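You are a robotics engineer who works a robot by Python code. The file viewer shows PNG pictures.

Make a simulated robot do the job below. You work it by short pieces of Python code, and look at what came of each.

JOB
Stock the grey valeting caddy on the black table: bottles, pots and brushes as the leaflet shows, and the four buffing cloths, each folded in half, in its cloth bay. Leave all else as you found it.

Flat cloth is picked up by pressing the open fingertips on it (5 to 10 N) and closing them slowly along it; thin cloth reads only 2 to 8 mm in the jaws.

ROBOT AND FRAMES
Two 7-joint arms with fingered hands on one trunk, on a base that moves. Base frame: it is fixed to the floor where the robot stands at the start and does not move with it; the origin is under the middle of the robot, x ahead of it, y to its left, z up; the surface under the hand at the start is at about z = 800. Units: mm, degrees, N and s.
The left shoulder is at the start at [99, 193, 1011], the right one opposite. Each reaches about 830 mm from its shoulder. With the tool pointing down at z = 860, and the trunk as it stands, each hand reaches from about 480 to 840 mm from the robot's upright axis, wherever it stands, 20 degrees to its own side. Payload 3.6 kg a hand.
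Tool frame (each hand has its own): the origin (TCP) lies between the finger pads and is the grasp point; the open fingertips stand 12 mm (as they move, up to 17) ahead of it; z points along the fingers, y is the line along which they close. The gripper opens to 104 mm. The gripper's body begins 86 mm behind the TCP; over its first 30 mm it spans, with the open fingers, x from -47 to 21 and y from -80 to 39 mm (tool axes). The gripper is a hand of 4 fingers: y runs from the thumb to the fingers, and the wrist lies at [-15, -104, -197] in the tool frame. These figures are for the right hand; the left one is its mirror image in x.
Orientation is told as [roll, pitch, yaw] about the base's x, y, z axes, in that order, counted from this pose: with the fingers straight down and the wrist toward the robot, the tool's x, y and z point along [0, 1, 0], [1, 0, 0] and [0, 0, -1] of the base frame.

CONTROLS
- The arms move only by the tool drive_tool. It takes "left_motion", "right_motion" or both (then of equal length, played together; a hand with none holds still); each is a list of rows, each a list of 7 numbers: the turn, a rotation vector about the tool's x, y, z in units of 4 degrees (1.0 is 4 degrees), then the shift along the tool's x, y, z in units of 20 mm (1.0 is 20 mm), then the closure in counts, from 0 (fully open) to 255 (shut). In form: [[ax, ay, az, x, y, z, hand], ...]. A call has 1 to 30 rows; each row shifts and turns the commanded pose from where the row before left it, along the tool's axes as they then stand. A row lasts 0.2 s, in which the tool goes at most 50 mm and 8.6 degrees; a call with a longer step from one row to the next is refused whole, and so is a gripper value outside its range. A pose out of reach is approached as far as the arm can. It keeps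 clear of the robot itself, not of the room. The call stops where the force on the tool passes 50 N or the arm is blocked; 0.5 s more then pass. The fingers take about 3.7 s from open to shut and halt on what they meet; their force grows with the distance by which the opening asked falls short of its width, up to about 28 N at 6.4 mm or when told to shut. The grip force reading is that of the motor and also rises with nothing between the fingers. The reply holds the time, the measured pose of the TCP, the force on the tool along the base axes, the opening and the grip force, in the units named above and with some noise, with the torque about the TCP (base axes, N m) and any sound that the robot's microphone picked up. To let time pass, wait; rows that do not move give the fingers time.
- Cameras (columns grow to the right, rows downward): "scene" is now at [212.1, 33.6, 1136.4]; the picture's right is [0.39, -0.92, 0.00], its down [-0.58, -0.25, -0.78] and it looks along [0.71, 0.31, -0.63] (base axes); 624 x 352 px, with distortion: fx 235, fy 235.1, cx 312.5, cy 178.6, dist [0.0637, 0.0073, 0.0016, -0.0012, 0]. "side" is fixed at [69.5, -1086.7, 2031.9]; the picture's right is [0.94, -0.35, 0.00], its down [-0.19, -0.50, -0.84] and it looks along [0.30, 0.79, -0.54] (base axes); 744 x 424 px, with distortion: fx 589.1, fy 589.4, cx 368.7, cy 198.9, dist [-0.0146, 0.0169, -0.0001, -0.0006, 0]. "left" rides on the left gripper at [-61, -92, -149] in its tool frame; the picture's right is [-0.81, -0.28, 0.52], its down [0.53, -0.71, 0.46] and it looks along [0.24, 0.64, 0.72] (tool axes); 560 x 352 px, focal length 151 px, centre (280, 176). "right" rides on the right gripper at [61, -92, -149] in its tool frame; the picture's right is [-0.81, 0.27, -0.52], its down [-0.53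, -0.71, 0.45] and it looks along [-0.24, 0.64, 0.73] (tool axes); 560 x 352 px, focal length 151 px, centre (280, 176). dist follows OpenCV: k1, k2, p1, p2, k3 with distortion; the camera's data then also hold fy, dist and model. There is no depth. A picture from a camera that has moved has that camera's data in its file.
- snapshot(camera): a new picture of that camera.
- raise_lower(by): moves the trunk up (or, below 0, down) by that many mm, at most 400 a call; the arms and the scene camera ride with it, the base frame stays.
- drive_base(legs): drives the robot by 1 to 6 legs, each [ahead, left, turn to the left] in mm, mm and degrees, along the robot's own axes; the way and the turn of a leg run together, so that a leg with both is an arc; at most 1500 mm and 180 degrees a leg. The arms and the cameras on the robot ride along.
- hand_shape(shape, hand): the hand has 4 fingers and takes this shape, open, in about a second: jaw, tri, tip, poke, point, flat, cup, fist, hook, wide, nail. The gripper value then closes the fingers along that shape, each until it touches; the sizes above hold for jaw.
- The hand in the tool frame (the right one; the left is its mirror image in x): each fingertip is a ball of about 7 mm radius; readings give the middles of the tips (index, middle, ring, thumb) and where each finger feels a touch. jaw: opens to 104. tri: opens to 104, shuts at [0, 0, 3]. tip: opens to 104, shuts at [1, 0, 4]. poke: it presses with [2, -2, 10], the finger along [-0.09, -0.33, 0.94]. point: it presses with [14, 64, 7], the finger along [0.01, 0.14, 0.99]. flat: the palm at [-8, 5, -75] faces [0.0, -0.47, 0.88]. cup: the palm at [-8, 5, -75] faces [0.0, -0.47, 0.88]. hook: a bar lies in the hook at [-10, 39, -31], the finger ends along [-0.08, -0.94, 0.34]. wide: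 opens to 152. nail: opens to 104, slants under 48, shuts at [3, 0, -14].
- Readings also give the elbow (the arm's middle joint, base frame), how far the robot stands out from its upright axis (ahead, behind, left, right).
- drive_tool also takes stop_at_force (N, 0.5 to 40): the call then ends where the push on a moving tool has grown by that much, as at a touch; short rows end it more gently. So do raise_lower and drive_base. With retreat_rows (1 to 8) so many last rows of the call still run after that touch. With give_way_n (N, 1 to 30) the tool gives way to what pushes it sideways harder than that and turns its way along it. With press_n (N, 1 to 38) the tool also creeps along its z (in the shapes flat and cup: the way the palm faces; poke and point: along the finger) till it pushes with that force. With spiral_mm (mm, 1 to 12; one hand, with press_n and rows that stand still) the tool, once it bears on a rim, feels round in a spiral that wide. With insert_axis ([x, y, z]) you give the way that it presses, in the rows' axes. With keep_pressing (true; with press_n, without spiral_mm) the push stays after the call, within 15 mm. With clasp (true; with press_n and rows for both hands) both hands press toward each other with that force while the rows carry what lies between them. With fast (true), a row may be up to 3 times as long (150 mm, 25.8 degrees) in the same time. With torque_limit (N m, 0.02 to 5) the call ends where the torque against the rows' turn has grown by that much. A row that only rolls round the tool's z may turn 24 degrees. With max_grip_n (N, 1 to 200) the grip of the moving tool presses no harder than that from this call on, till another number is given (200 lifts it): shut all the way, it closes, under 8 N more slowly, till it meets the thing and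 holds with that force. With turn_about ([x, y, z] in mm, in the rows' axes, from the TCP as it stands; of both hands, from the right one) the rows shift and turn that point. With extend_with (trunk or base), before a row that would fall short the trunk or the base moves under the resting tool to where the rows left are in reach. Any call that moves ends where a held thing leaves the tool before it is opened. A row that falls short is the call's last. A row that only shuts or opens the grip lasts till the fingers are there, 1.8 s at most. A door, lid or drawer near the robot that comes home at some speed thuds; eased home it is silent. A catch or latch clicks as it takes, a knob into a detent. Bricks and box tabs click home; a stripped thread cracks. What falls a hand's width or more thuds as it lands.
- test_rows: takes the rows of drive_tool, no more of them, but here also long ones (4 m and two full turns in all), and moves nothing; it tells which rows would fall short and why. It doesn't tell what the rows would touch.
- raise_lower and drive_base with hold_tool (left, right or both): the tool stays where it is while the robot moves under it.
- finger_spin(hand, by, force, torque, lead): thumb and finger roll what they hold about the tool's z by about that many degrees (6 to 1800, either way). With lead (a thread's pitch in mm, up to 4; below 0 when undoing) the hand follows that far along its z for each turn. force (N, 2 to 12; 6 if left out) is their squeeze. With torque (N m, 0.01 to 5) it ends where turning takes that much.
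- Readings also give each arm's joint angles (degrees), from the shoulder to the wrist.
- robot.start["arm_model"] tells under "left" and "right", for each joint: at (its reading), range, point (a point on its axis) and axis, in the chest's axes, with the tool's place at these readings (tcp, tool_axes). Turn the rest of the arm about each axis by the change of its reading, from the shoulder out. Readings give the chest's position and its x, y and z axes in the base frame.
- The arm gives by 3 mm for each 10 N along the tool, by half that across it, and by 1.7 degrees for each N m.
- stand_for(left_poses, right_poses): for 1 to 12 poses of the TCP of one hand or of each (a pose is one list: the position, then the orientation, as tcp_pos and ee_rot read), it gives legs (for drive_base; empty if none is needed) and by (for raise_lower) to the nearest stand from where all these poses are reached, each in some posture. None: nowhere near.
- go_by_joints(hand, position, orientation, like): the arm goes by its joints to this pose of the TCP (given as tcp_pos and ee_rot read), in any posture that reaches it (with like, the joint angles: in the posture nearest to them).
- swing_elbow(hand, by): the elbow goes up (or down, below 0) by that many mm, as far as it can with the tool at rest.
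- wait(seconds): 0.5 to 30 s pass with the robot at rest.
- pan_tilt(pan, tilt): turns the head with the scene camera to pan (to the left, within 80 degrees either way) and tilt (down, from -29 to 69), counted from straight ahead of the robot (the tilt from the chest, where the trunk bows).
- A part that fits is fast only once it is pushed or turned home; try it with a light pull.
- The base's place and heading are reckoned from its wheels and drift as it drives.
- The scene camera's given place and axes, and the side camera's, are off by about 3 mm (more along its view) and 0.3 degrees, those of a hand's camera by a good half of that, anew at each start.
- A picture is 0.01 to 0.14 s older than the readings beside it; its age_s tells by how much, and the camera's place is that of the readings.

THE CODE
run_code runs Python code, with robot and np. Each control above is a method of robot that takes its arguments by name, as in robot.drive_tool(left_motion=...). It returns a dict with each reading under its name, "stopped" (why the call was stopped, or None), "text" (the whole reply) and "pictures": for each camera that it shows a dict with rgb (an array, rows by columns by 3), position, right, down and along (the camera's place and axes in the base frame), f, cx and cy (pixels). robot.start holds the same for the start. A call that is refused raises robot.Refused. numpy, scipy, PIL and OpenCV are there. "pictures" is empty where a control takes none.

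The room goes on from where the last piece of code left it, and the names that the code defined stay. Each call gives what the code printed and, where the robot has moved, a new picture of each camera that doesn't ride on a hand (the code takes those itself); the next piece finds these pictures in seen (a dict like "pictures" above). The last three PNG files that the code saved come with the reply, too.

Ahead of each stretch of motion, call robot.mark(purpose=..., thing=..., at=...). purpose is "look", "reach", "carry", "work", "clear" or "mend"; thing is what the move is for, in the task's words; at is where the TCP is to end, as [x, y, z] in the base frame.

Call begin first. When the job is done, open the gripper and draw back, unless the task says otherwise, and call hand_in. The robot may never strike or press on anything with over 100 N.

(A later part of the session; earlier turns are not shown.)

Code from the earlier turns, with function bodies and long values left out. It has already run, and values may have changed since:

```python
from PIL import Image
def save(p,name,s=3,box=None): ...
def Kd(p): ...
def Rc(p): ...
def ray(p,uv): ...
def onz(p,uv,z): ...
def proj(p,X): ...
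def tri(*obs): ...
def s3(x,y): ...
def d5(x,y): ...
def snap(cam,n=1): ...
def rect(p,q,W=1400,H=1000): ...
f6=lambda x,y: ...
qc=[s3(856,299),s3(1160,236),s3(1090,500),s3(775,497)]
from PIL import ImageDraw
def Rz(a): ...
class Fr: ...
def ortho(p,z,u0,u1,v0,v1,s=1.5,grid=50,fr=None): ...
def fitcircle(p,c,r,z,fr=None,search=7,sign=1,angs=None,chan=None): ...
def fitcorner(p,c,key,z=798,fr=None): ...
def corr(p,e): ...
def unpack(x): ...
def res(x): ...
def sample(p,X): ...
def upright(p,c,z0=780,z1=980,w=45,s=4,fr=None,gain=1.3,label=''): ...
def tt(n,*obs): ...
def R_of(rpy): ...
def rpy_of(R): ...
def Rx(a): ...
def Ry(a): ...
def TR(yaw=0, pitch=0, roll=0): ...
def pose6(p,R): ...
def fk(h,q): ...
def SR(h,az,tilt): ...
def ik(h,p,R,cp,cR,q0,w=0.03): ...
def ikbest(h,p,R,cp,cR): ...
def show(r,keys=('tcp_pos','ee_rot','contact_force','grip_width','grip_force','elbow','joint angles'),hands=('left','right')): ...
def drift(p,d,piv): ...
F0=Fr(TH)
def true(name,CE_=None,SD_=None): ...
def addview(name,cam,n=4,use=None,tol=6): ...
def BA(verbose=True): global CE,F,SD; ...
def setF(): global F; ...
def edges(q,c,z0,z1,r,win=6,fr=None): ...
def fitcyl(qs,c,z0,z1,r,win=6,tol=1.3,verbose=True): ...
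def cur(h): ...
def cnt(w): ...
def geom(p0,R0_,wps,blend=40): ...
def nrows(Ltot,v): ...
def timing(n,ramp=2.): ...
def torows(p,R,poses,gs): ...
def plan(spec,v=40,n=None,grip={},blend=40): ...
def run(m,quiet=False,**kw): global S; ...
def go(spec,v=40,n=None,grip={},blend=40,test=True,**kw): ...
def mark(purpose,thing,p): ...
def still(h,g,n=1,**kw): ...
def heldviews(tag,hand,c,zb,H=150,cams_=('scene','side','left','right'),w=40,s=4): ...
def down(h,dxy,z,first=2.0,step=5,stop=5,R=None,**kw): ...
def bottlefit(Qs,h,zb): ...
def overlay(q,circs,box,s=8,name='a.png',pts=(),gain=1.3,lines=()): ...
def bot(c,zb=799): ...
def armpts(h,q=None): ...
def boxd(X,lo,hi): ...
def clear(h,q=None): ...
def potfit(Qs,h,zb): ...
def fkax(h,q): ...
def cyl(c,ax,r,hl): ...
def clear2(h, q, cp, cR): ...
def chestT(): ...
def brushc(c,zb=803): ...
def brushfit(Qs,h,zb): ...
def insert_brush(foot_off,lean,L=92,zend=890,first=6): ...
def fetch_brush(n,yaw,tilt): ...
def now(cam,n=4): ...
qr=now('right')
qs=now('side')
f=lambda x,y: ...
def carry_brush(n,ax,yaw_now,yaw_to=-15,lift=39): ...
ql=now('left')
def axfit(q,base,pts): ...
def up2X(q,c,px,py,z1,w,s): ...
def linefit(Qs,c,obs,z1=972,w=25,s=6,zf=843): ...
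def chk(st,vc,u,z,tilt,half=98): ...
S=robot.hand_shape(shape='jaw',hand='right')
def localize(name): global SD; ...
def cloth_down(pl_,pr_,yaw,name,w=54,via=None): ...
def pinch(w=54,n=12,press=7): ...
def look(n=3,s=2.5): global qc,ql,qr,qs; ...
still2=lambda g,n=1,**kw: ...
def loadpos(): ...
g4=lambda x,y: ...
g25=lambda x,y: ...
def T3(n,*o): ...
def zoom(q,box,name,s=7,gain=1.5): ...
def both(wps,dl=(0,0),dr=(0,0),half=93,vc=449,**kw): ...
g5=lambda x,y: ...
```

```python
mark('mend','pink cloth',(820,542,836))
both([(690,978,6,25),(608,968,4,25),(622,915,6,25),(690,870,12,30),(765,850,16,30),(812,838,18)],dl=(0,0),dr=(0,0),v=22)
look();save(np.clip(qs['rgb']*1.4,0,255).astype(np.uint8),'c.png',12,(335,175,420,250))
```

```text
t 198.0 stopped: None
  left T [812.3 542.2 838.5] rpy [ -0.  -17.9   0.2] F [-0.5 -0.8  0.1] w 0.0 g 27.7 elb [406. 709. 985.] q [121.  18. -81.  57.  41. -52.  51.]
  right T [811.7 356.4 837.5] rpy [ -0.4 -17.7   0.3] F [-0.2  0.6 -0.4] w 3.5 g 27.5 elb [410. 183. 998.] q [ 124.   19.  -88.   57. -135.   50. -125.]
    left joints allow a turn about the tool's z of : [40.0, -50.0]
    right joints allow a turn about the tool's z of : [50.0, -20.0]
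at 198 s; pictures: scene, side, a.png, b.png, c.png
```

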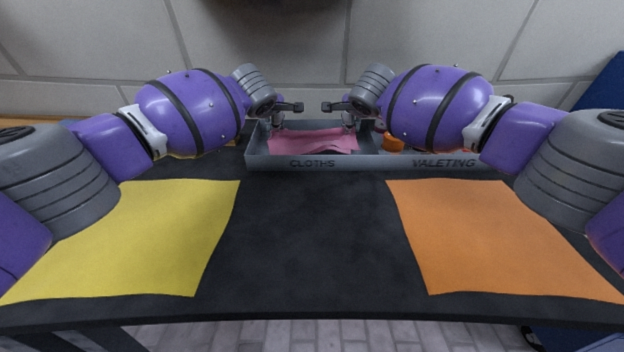

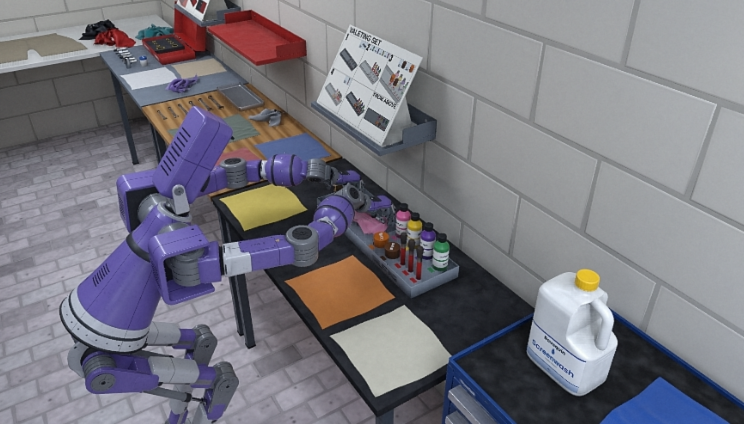

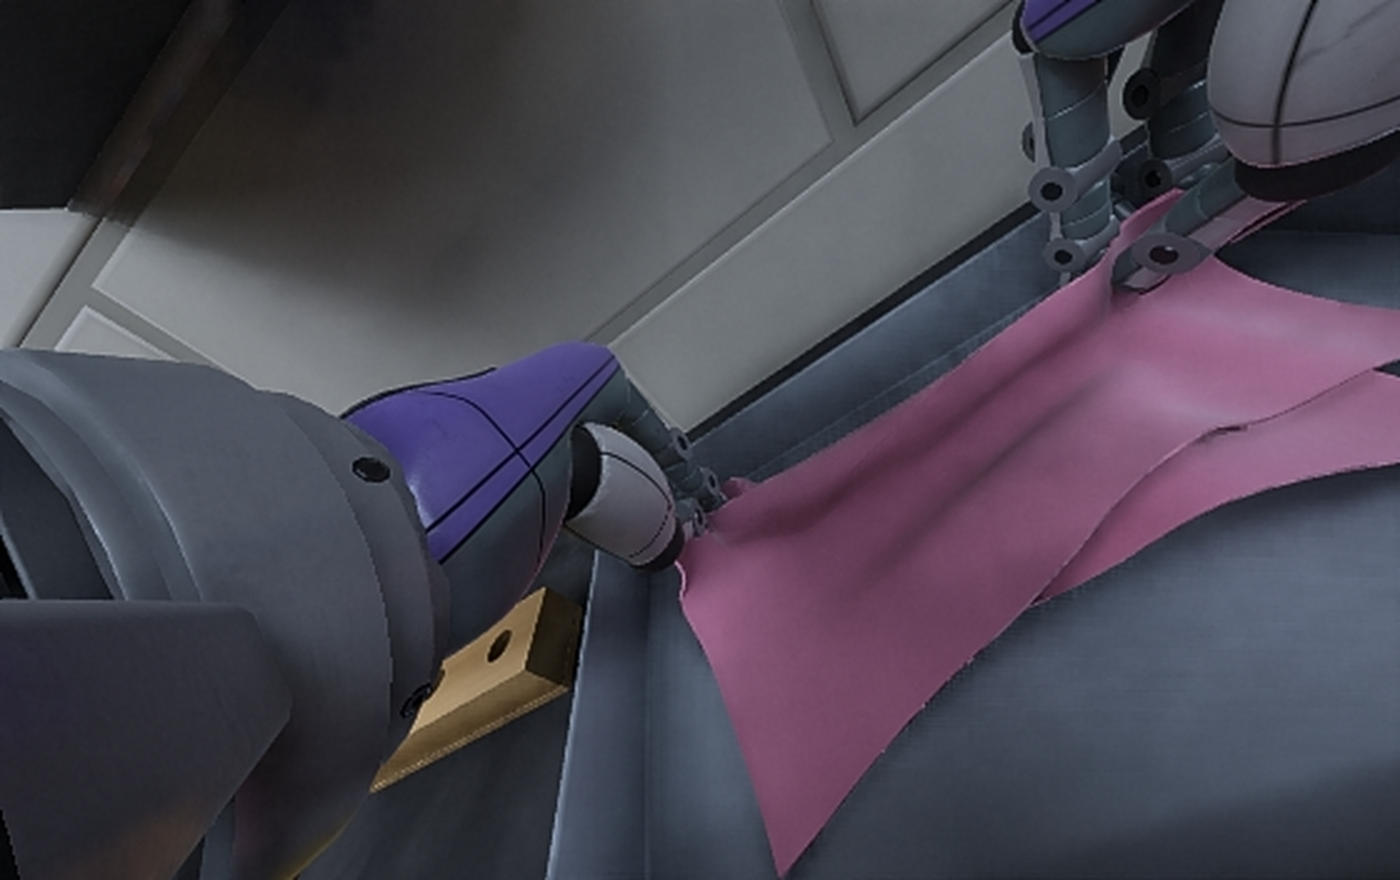

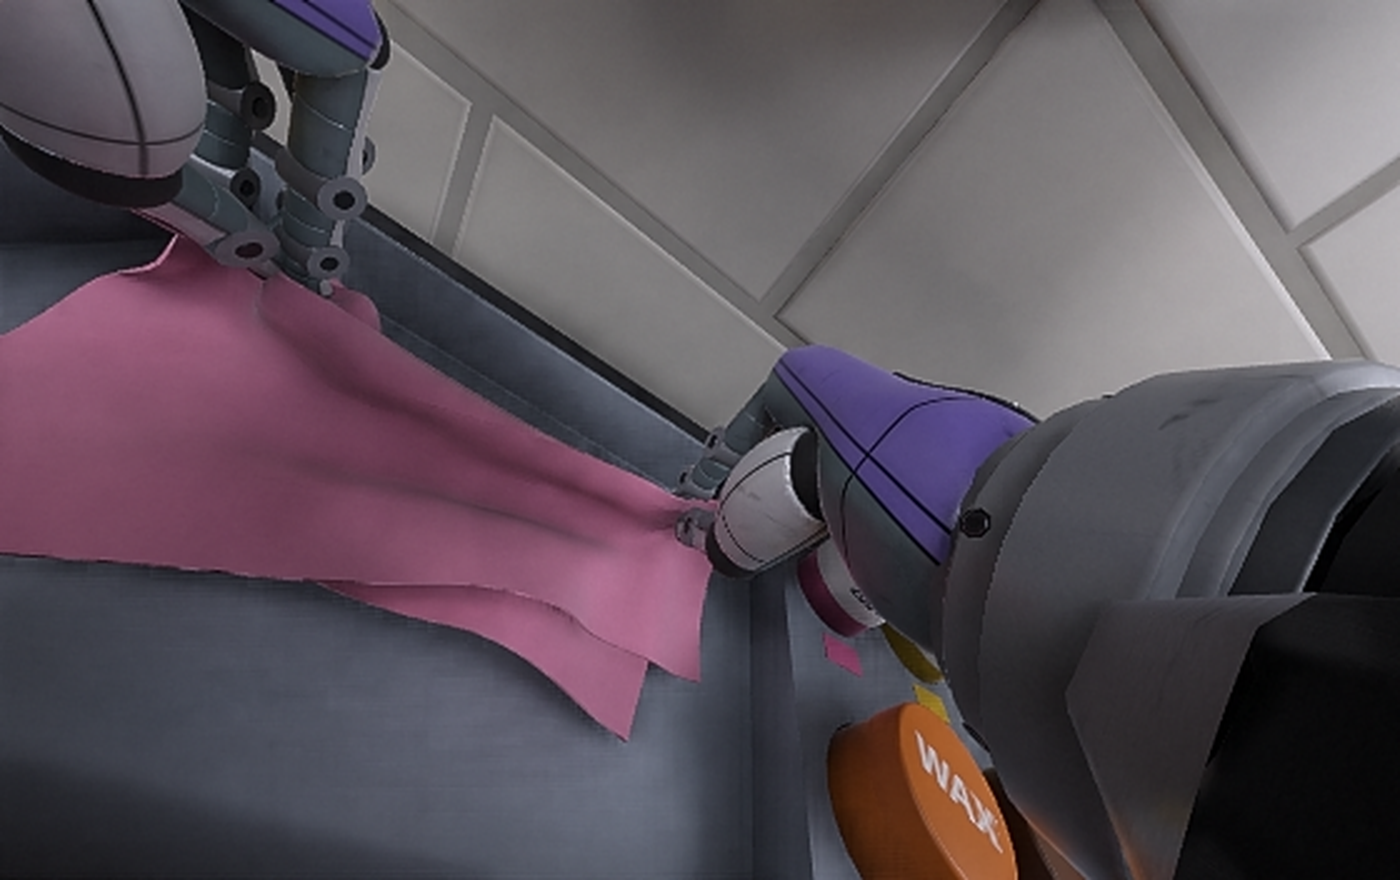

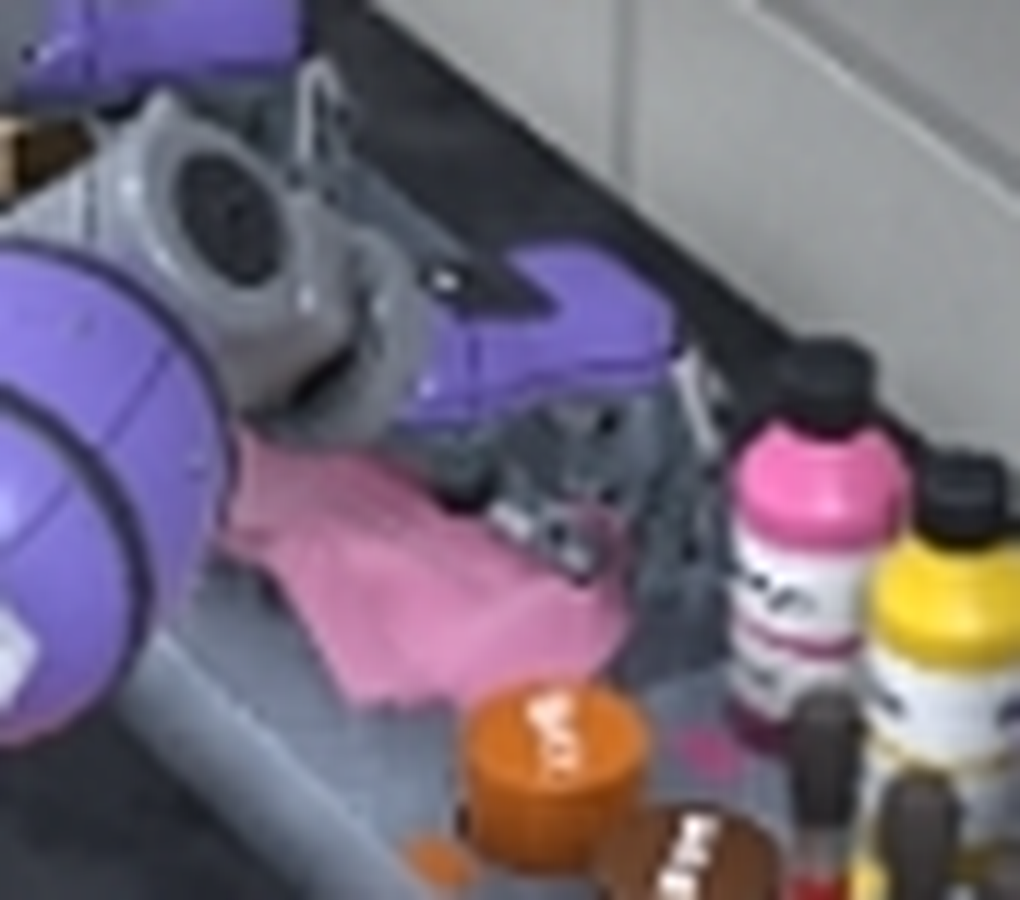

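```python
def baymap(z=807,name='a.png',s=4):
    A=ortho(ql,z,660,880,280,620,s,grid=0,fr=F0).astype(float);B=ortho(qr,z,660,880,280,620,s,grid=0,fr=F0).astype(float)
    out=[]
    for im in(A,B):
        I=Image.fromarray(np.clip(im*1.5,0,255).astype(np.uint8));D=ImageDraw.Draw(I,'RGBA')
        for u in range(660,880,20): D.line([(0,(880-u)*s),(340*s,(880-u)*s)],fill=(0,255,255,60));D.text((2,(880-u)*s),str(u),fill=(0,255,255,255))
        for v in range(280,620,20): D.line([((620-v)*s,0),((620-v)*s,220*s)],fill=(0,255,255,60));D.text(((620-v)*s+2,2),str(v),fill=(0,255,255,255))
        out.append(np.array(I))
    Image.fromarray(np.vstack(out)).save(name)
baymap(s=3)
```

```text
at 198 s; pictures: a.png
```

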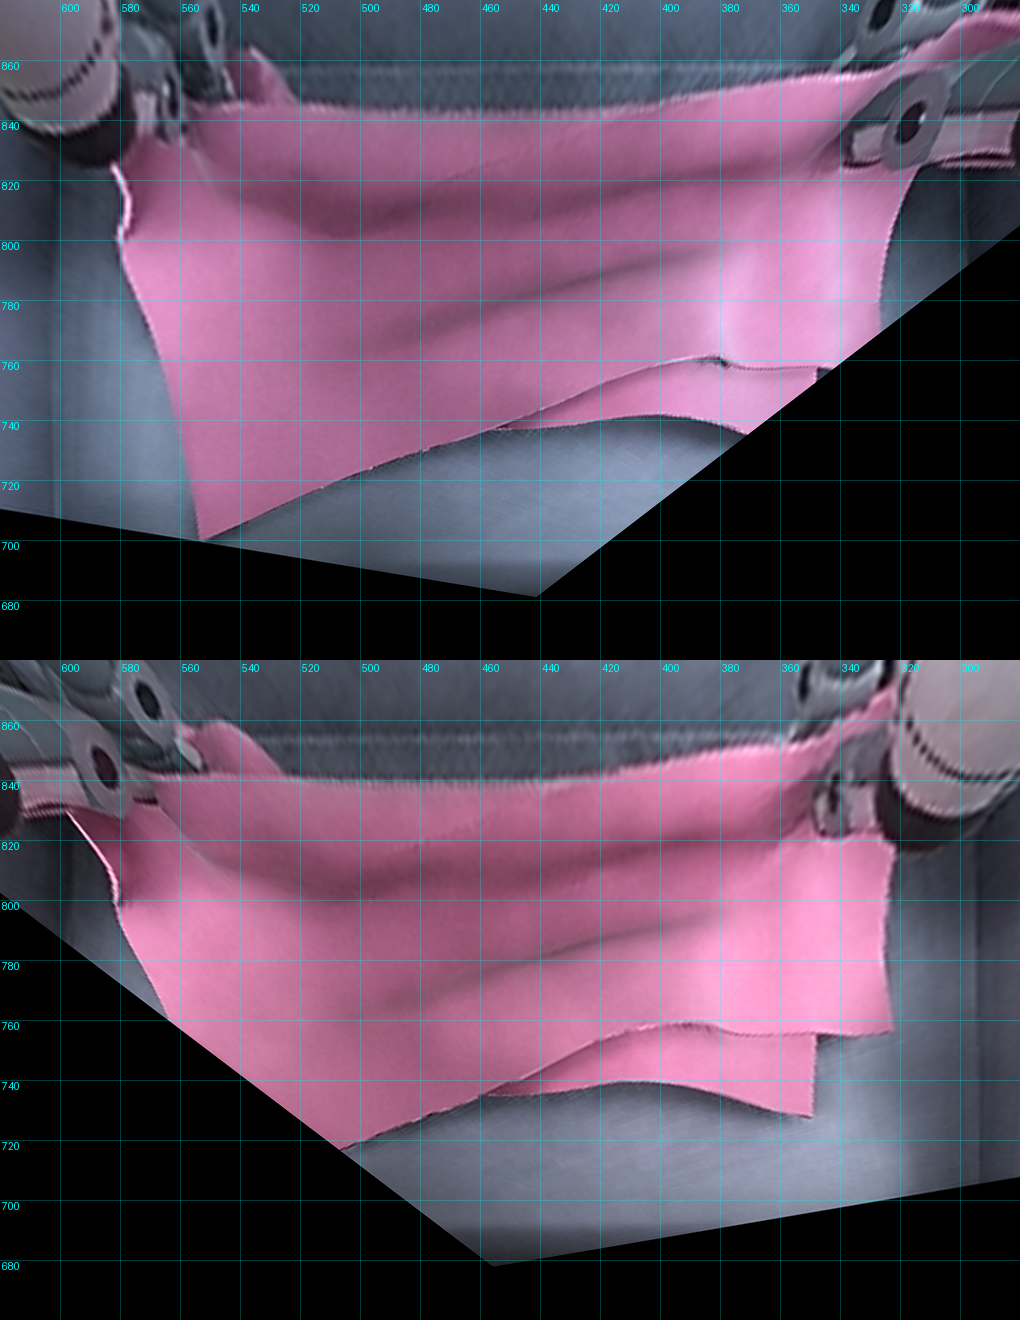

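```python
mark('carry','pink cloth',(794,542,830))
go({'left':[((794,542,830),TR(0,-18))],'right':[((811,356,829),TR(0,-18))]},n=3,quiet=True)
mark('clear','pink cloth',(775,542,865))
run({'left_motion':[[0,0,0,0,0,0,cnt(16)]],'right_motion':[[0,0,0,0,0,0,cnt(24)]]},quiet=True)
go({'left':[((790,542,850),TR(0,-18),10),((772,542,868),TR(0,-18))],'right':[((803,356,856),TR(0,-18),10),((780,356,872),TR(0,-18))]},n=5)
look();baymap(s=3,name='c.png')
```

```text
t 201.8 stopped: None
  left T [772.6 542.5 868.2] rpy [ -0.  -18.1  -0.1] F [-0.1 -0.1  0. ] w 15.9 g 0.1 elb [396. 748. 997.] q [123.  25. -81.  74.  41. -60.  57.]
  right T [780.  356.3 871.9] rpy [  0.2 -18.3  -0.3] F [-0.4  0.1 -0.3] w 24.6 g 0.0 elb [ 401.  151. 1013.] q [ 127.   25.  -87.   72. -136.   58. -120.]
    left joints allow a turn about the tool's z of : [70.0, -70.0]
    right joints allow a turn about the tool's z of : [70.0, -30.0]
at 202 s; pictures: scene, side, a.png, b.png, c.png
```

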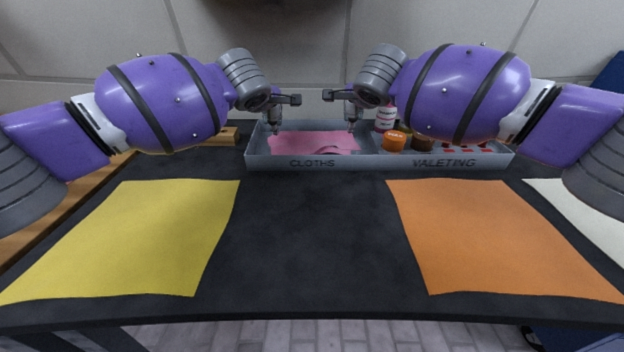

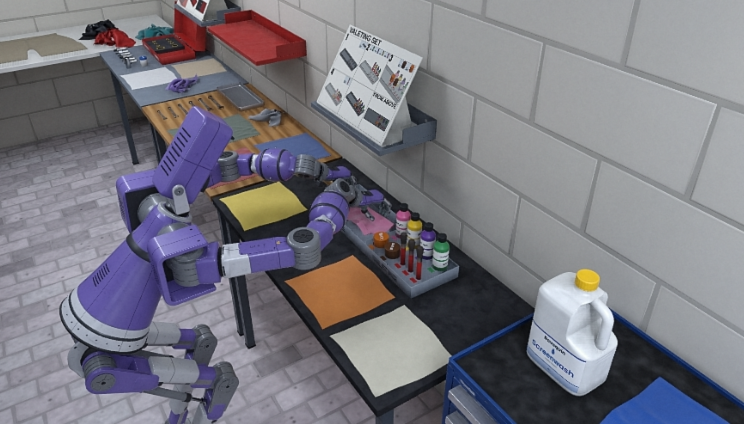

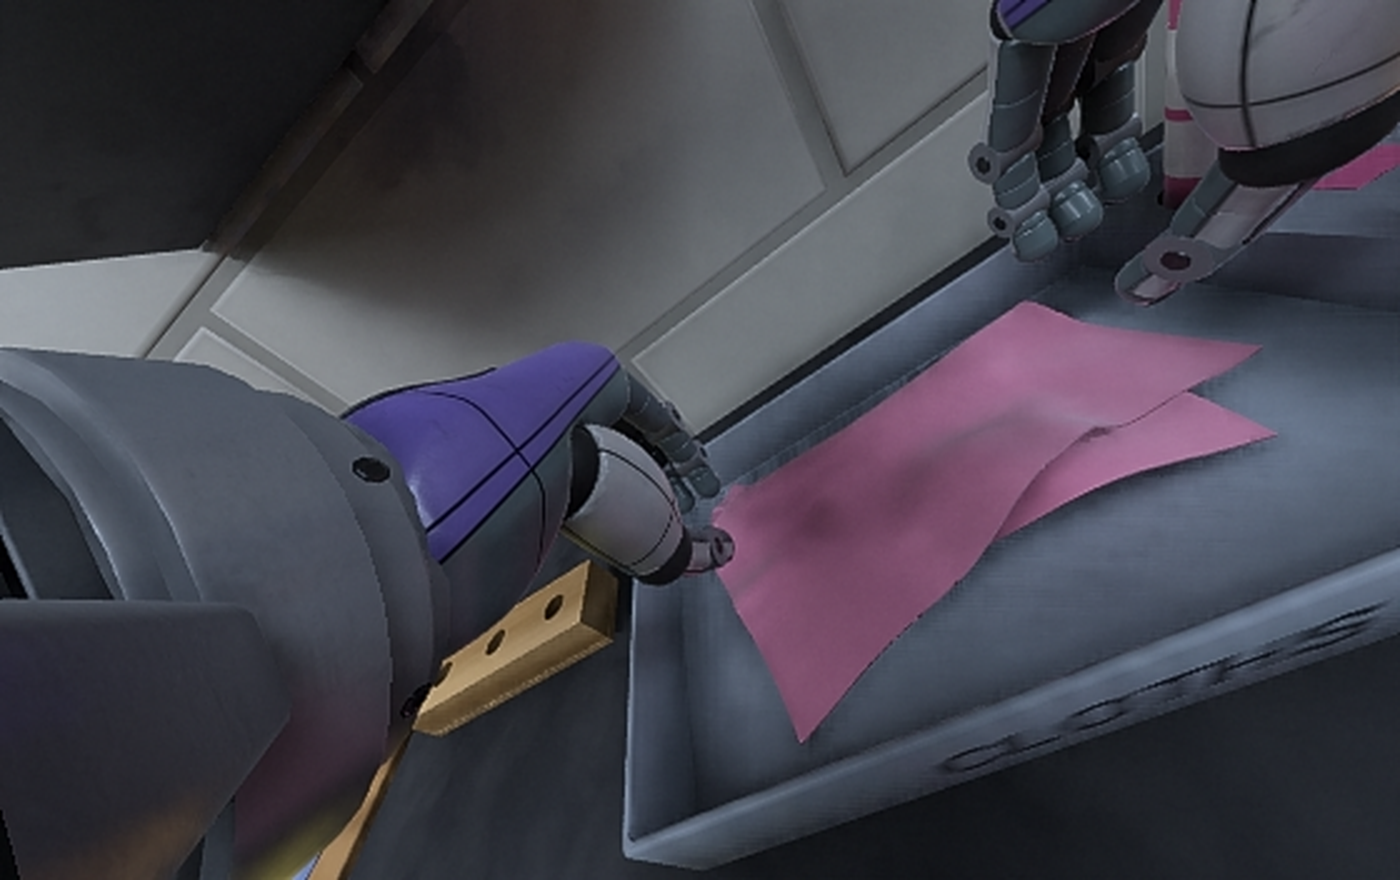

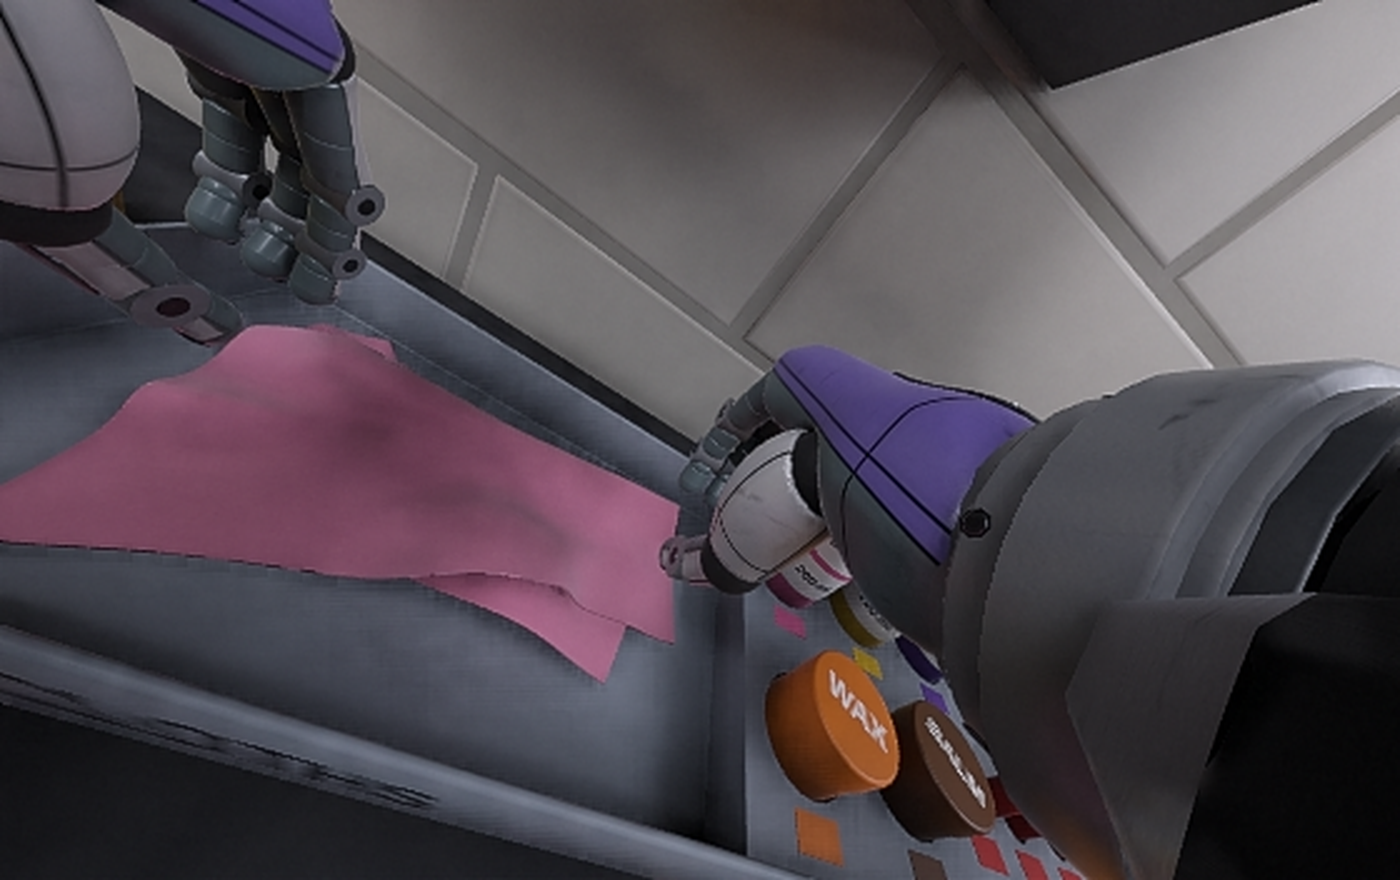

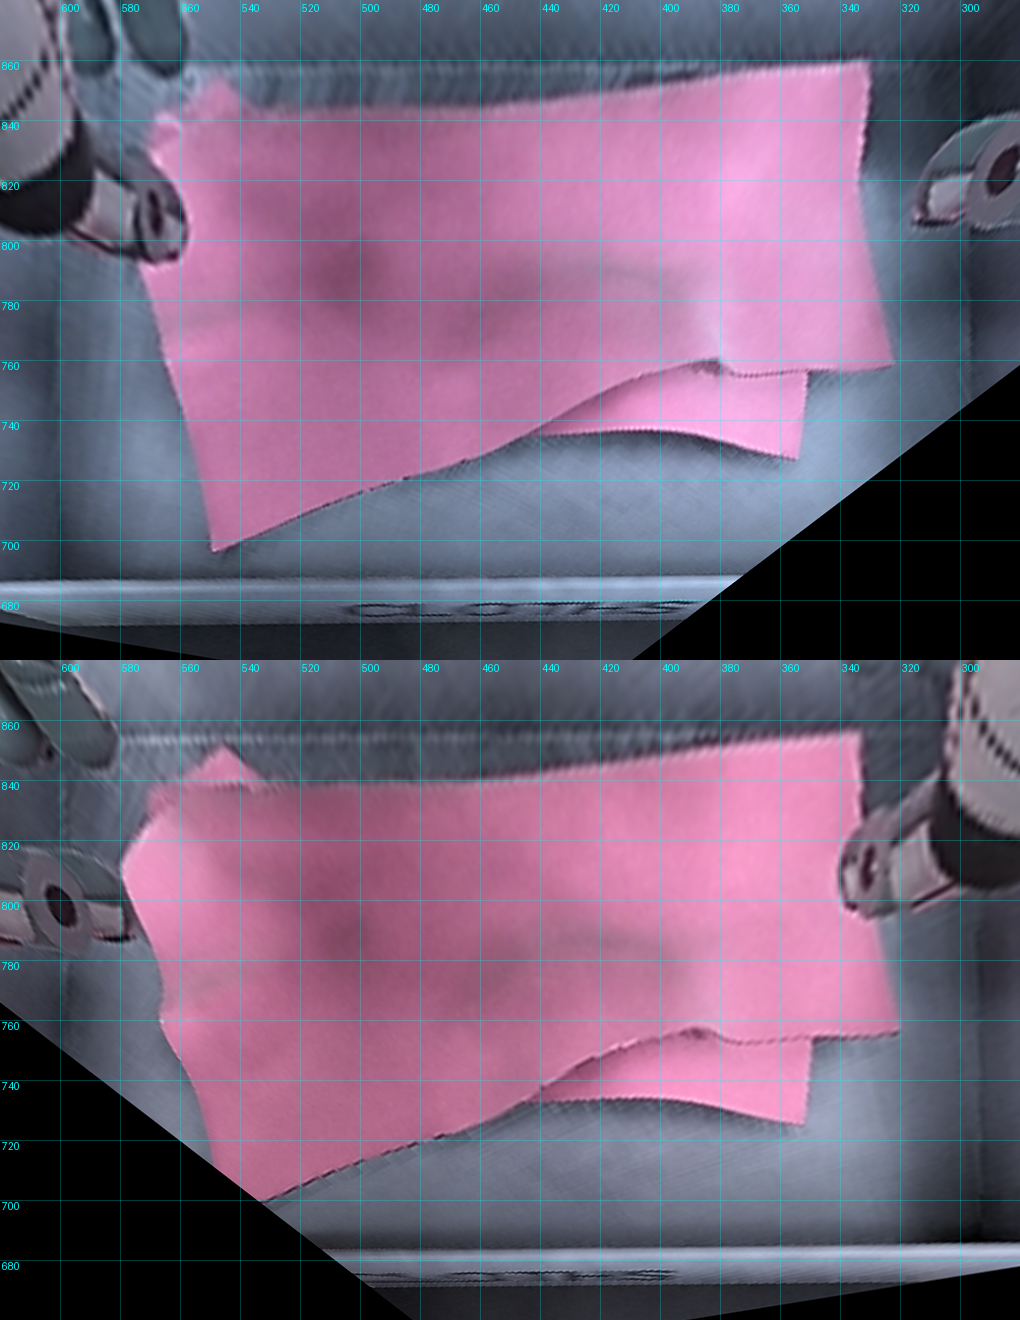

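```python
mark('mend','pink cloth',(751,533,818))
RLp,RRp=TR(13,-2.4),TR(0,-1.6);w=74
go({'left':[((756,534,850),RLp,12),((751,533,824),RLp)],'right':[((786,338,852),RRp,12),((787,338,822),RRp)]},n=9,grip={'left':cnt(w),'right':cnt(w)})
still2(cnt(w),7,press_n=8);loadpos()
look();baymap(s=3,name='c.png')
```

```text
t 204.1 stopped: None
  left T [751.2 532.5 823.8] rpy [-0.2 -2.4 13.1] F [-0.3 -0.1  0.1] w 76.0 g 0.1 elb [409. 699. 992.] q [122.  16. -80.  60.  48. -74.  60.]
  right T [786.4 337.9 821.8] rpy [-0.2 -1.3  0.2] F [-0.  -0.1 -0.1] w 73.9 g 0.1 elb [ 415.  203. 1007.] q [ 126.   15.  -84.   45. -116.   60. -144.]
    left joints allow a turn about the tool's z of : [70.0, -40.0]
    right joints allow a turn about the tool's z of : [40.0, -10.0]
t 206.1 stopped: None
  left T [750.1 532.  819.1] rpy [-0.4 -2.1 13. ] F [-1.4 -0.6  8. ] w 59.7 g 0.7 elb [409. 698. 989.] q [122.  16. -79.  60.  48. -74.  60.]
  right T [786.7 337.8 816.1] rpy [ 0.  -1.3  0.1] F [ 2.  -0.3  8.3] w 71.6 g 0.2 elb [ 415.  205. 1003.] q [ 125.   15.  -85.   44. -116.   59. -145.]
    left_mean force : [-1.28, -0.75, 5.75]
    left_touch : [None, None, None, [-3.8, -45.1, 10.9]]
    right_mean force : [1.23, 0.01, 5.97]
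    right_touch : [None, None, None, [3.9, -48.7, 10.4]]
    left joints allow a turn about the tool's z of : [70.0, -40.0]
    right joints allow a turn about the tool's z of : [40.0, -10.0]
left load at du -37 dv -8 [[-5.9, 34.2, 3.5], [10.4, 35.7, 4.0], [27.3, 30.8, 0.4], [-0.2, -40.2, 2.3]] [None, None, None, [-3.8, -45.1, 10.9]]
right load at du -24 dv 7 [[6.2, 44.4, 4.8], [-11.4, 43.7, 3.9], [-28.4, 45.3, -0.1], [1.2, -44.4, 2.4]] [None, None, None, [3.9, -48.7, 10.4]]
at 208 s; pictures: scene, side, a.png, b.png, c.png
```

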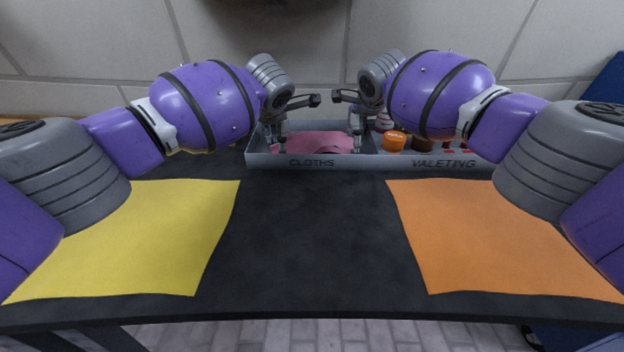

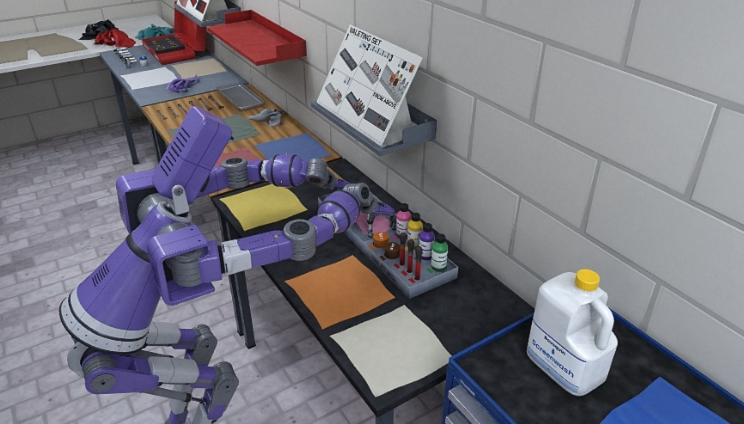

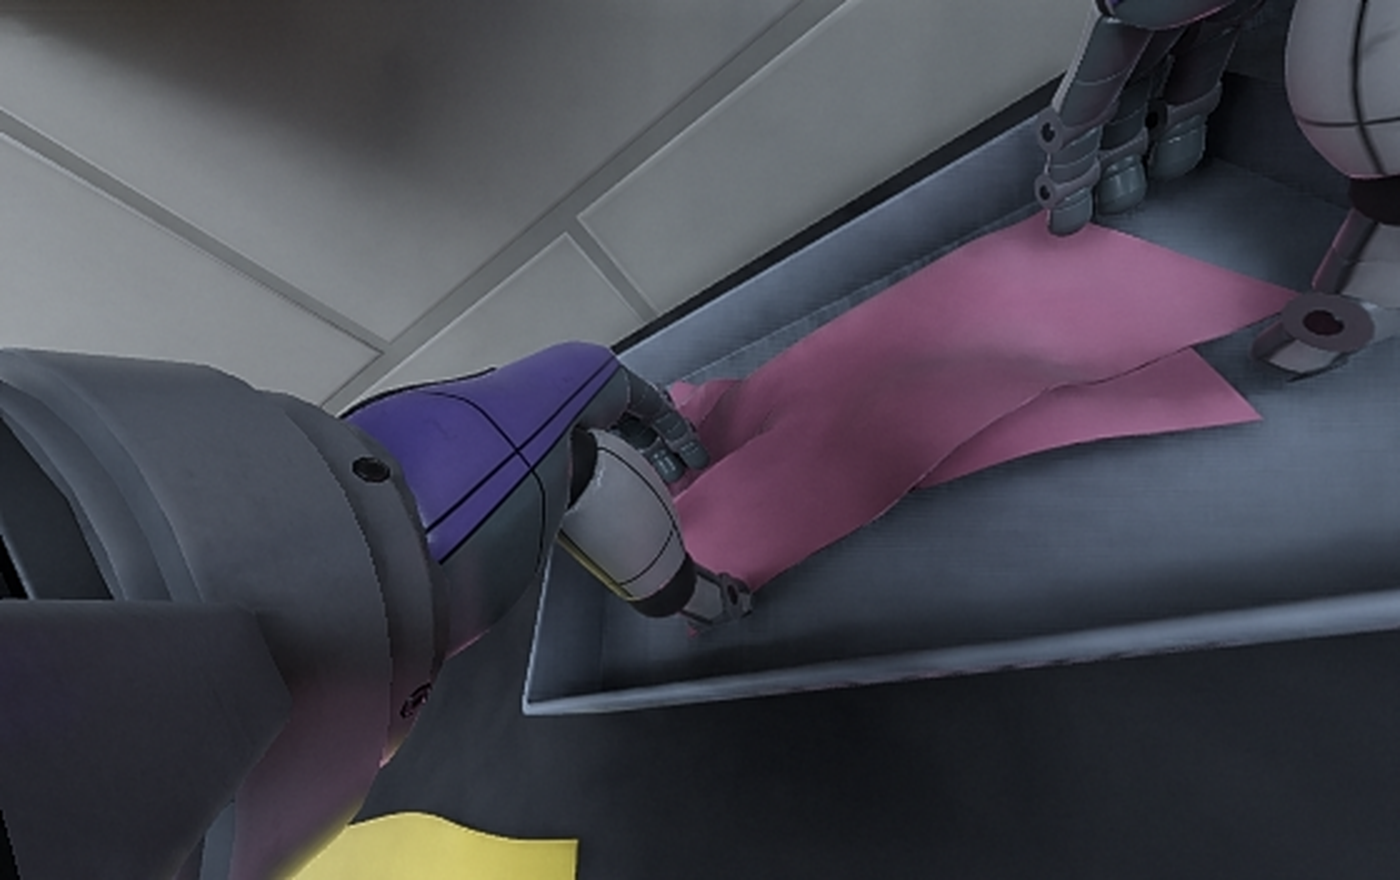

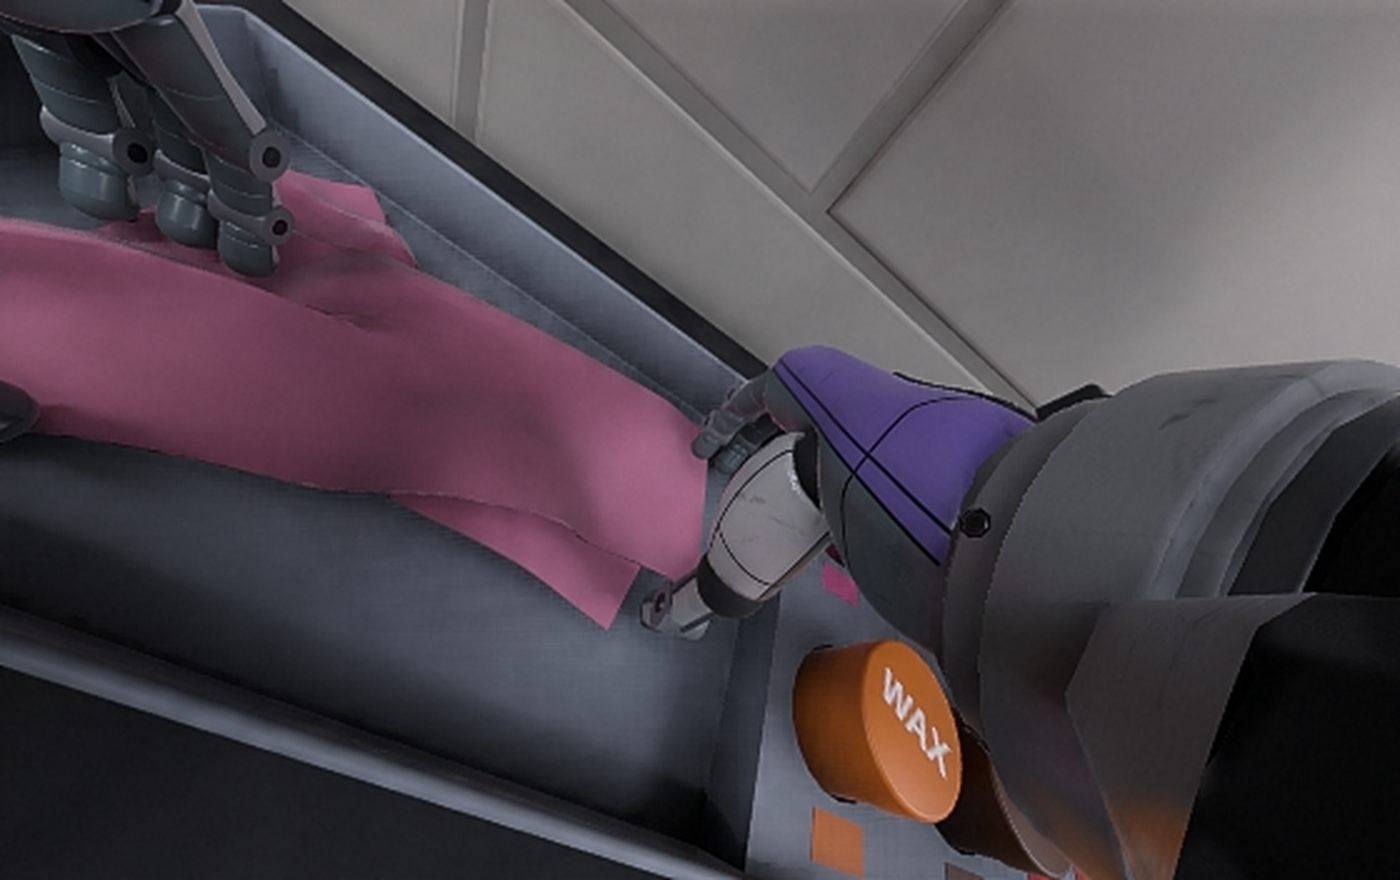

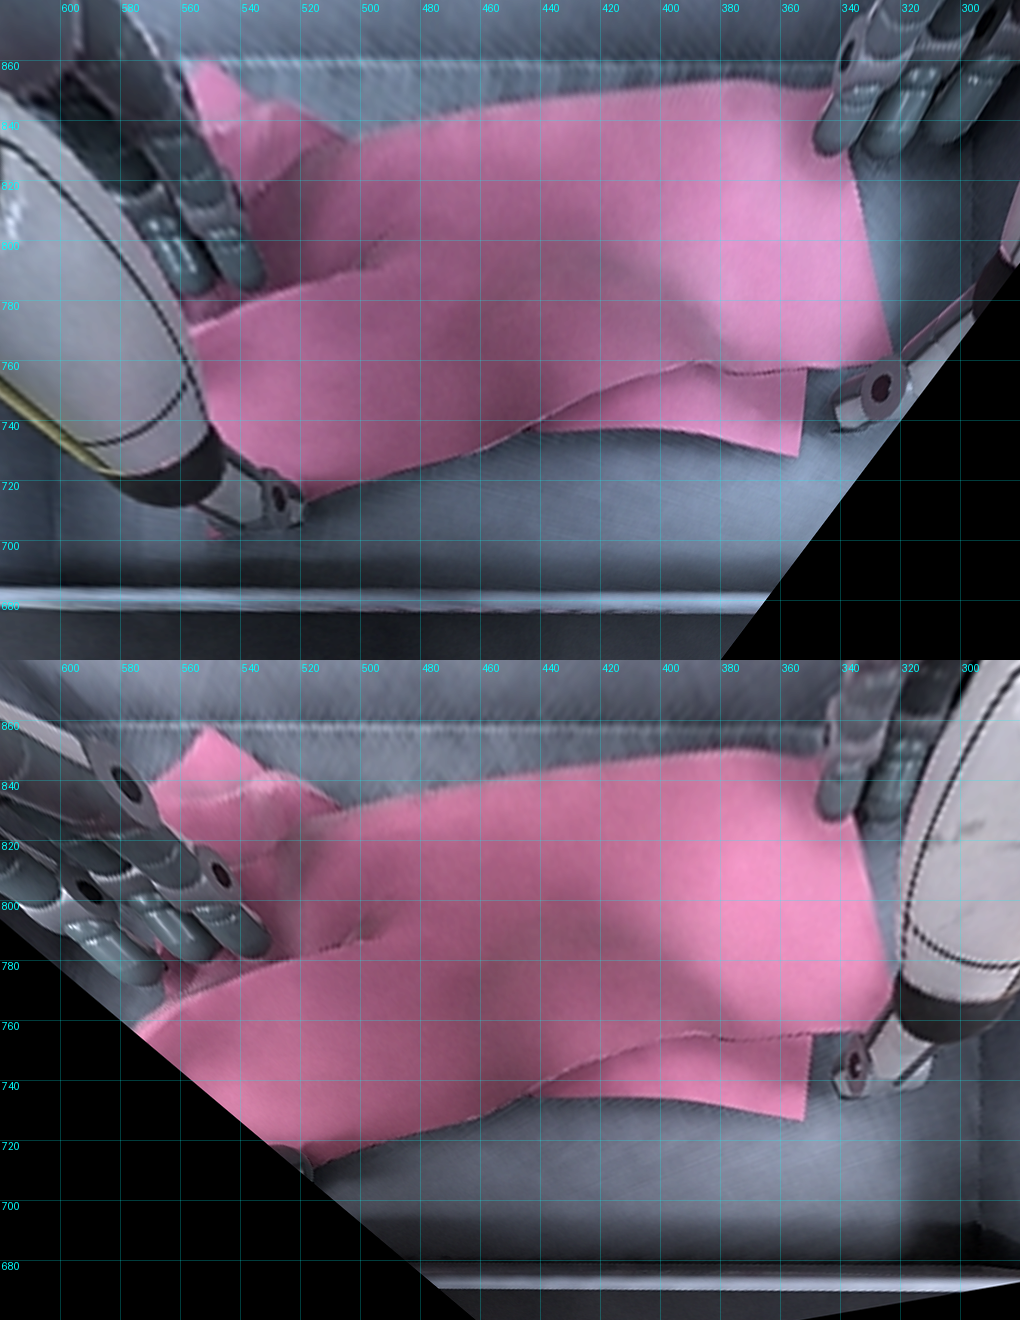

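```python
look()
show(S)
import inspect
```

```text
t 206.1 stopped: None
  left T [750.1 532.  819.1] rpy [-0.4 -2.1 13. ] F [-1.4 -0.6  8. ] w 59.7 g 0.7 elb [409. 698. 989.] q [122.  16. -79.  60.  48. -74.  60.]
  right T [786.7 337.8 816.1] rpy [ 0.  -1.3  0.1] F [ 2.  -0.3  8.3] w 71.6 g 0.2 elb [ 415.  205. 1003.] q [ 125.   15.  -85.   44. -116.   59. -145.]
    left_mean force : [-1.28, -0.75, 5.75]
    left_touch : [None, None, None, [-3.8, -45.1, 10.9]]
    right_mean force : [1.23, 0.01, 5.97]
    right_touch : [None, None, None, [3.9, -48.7, 10.4]]
    left joints allow a turn about the tool's z of : [70.0, -40.0]
    right joints allow a turn about the tool's z of : [40.0, -10.0]
at 214 s; pictures: a.png, b.png
```

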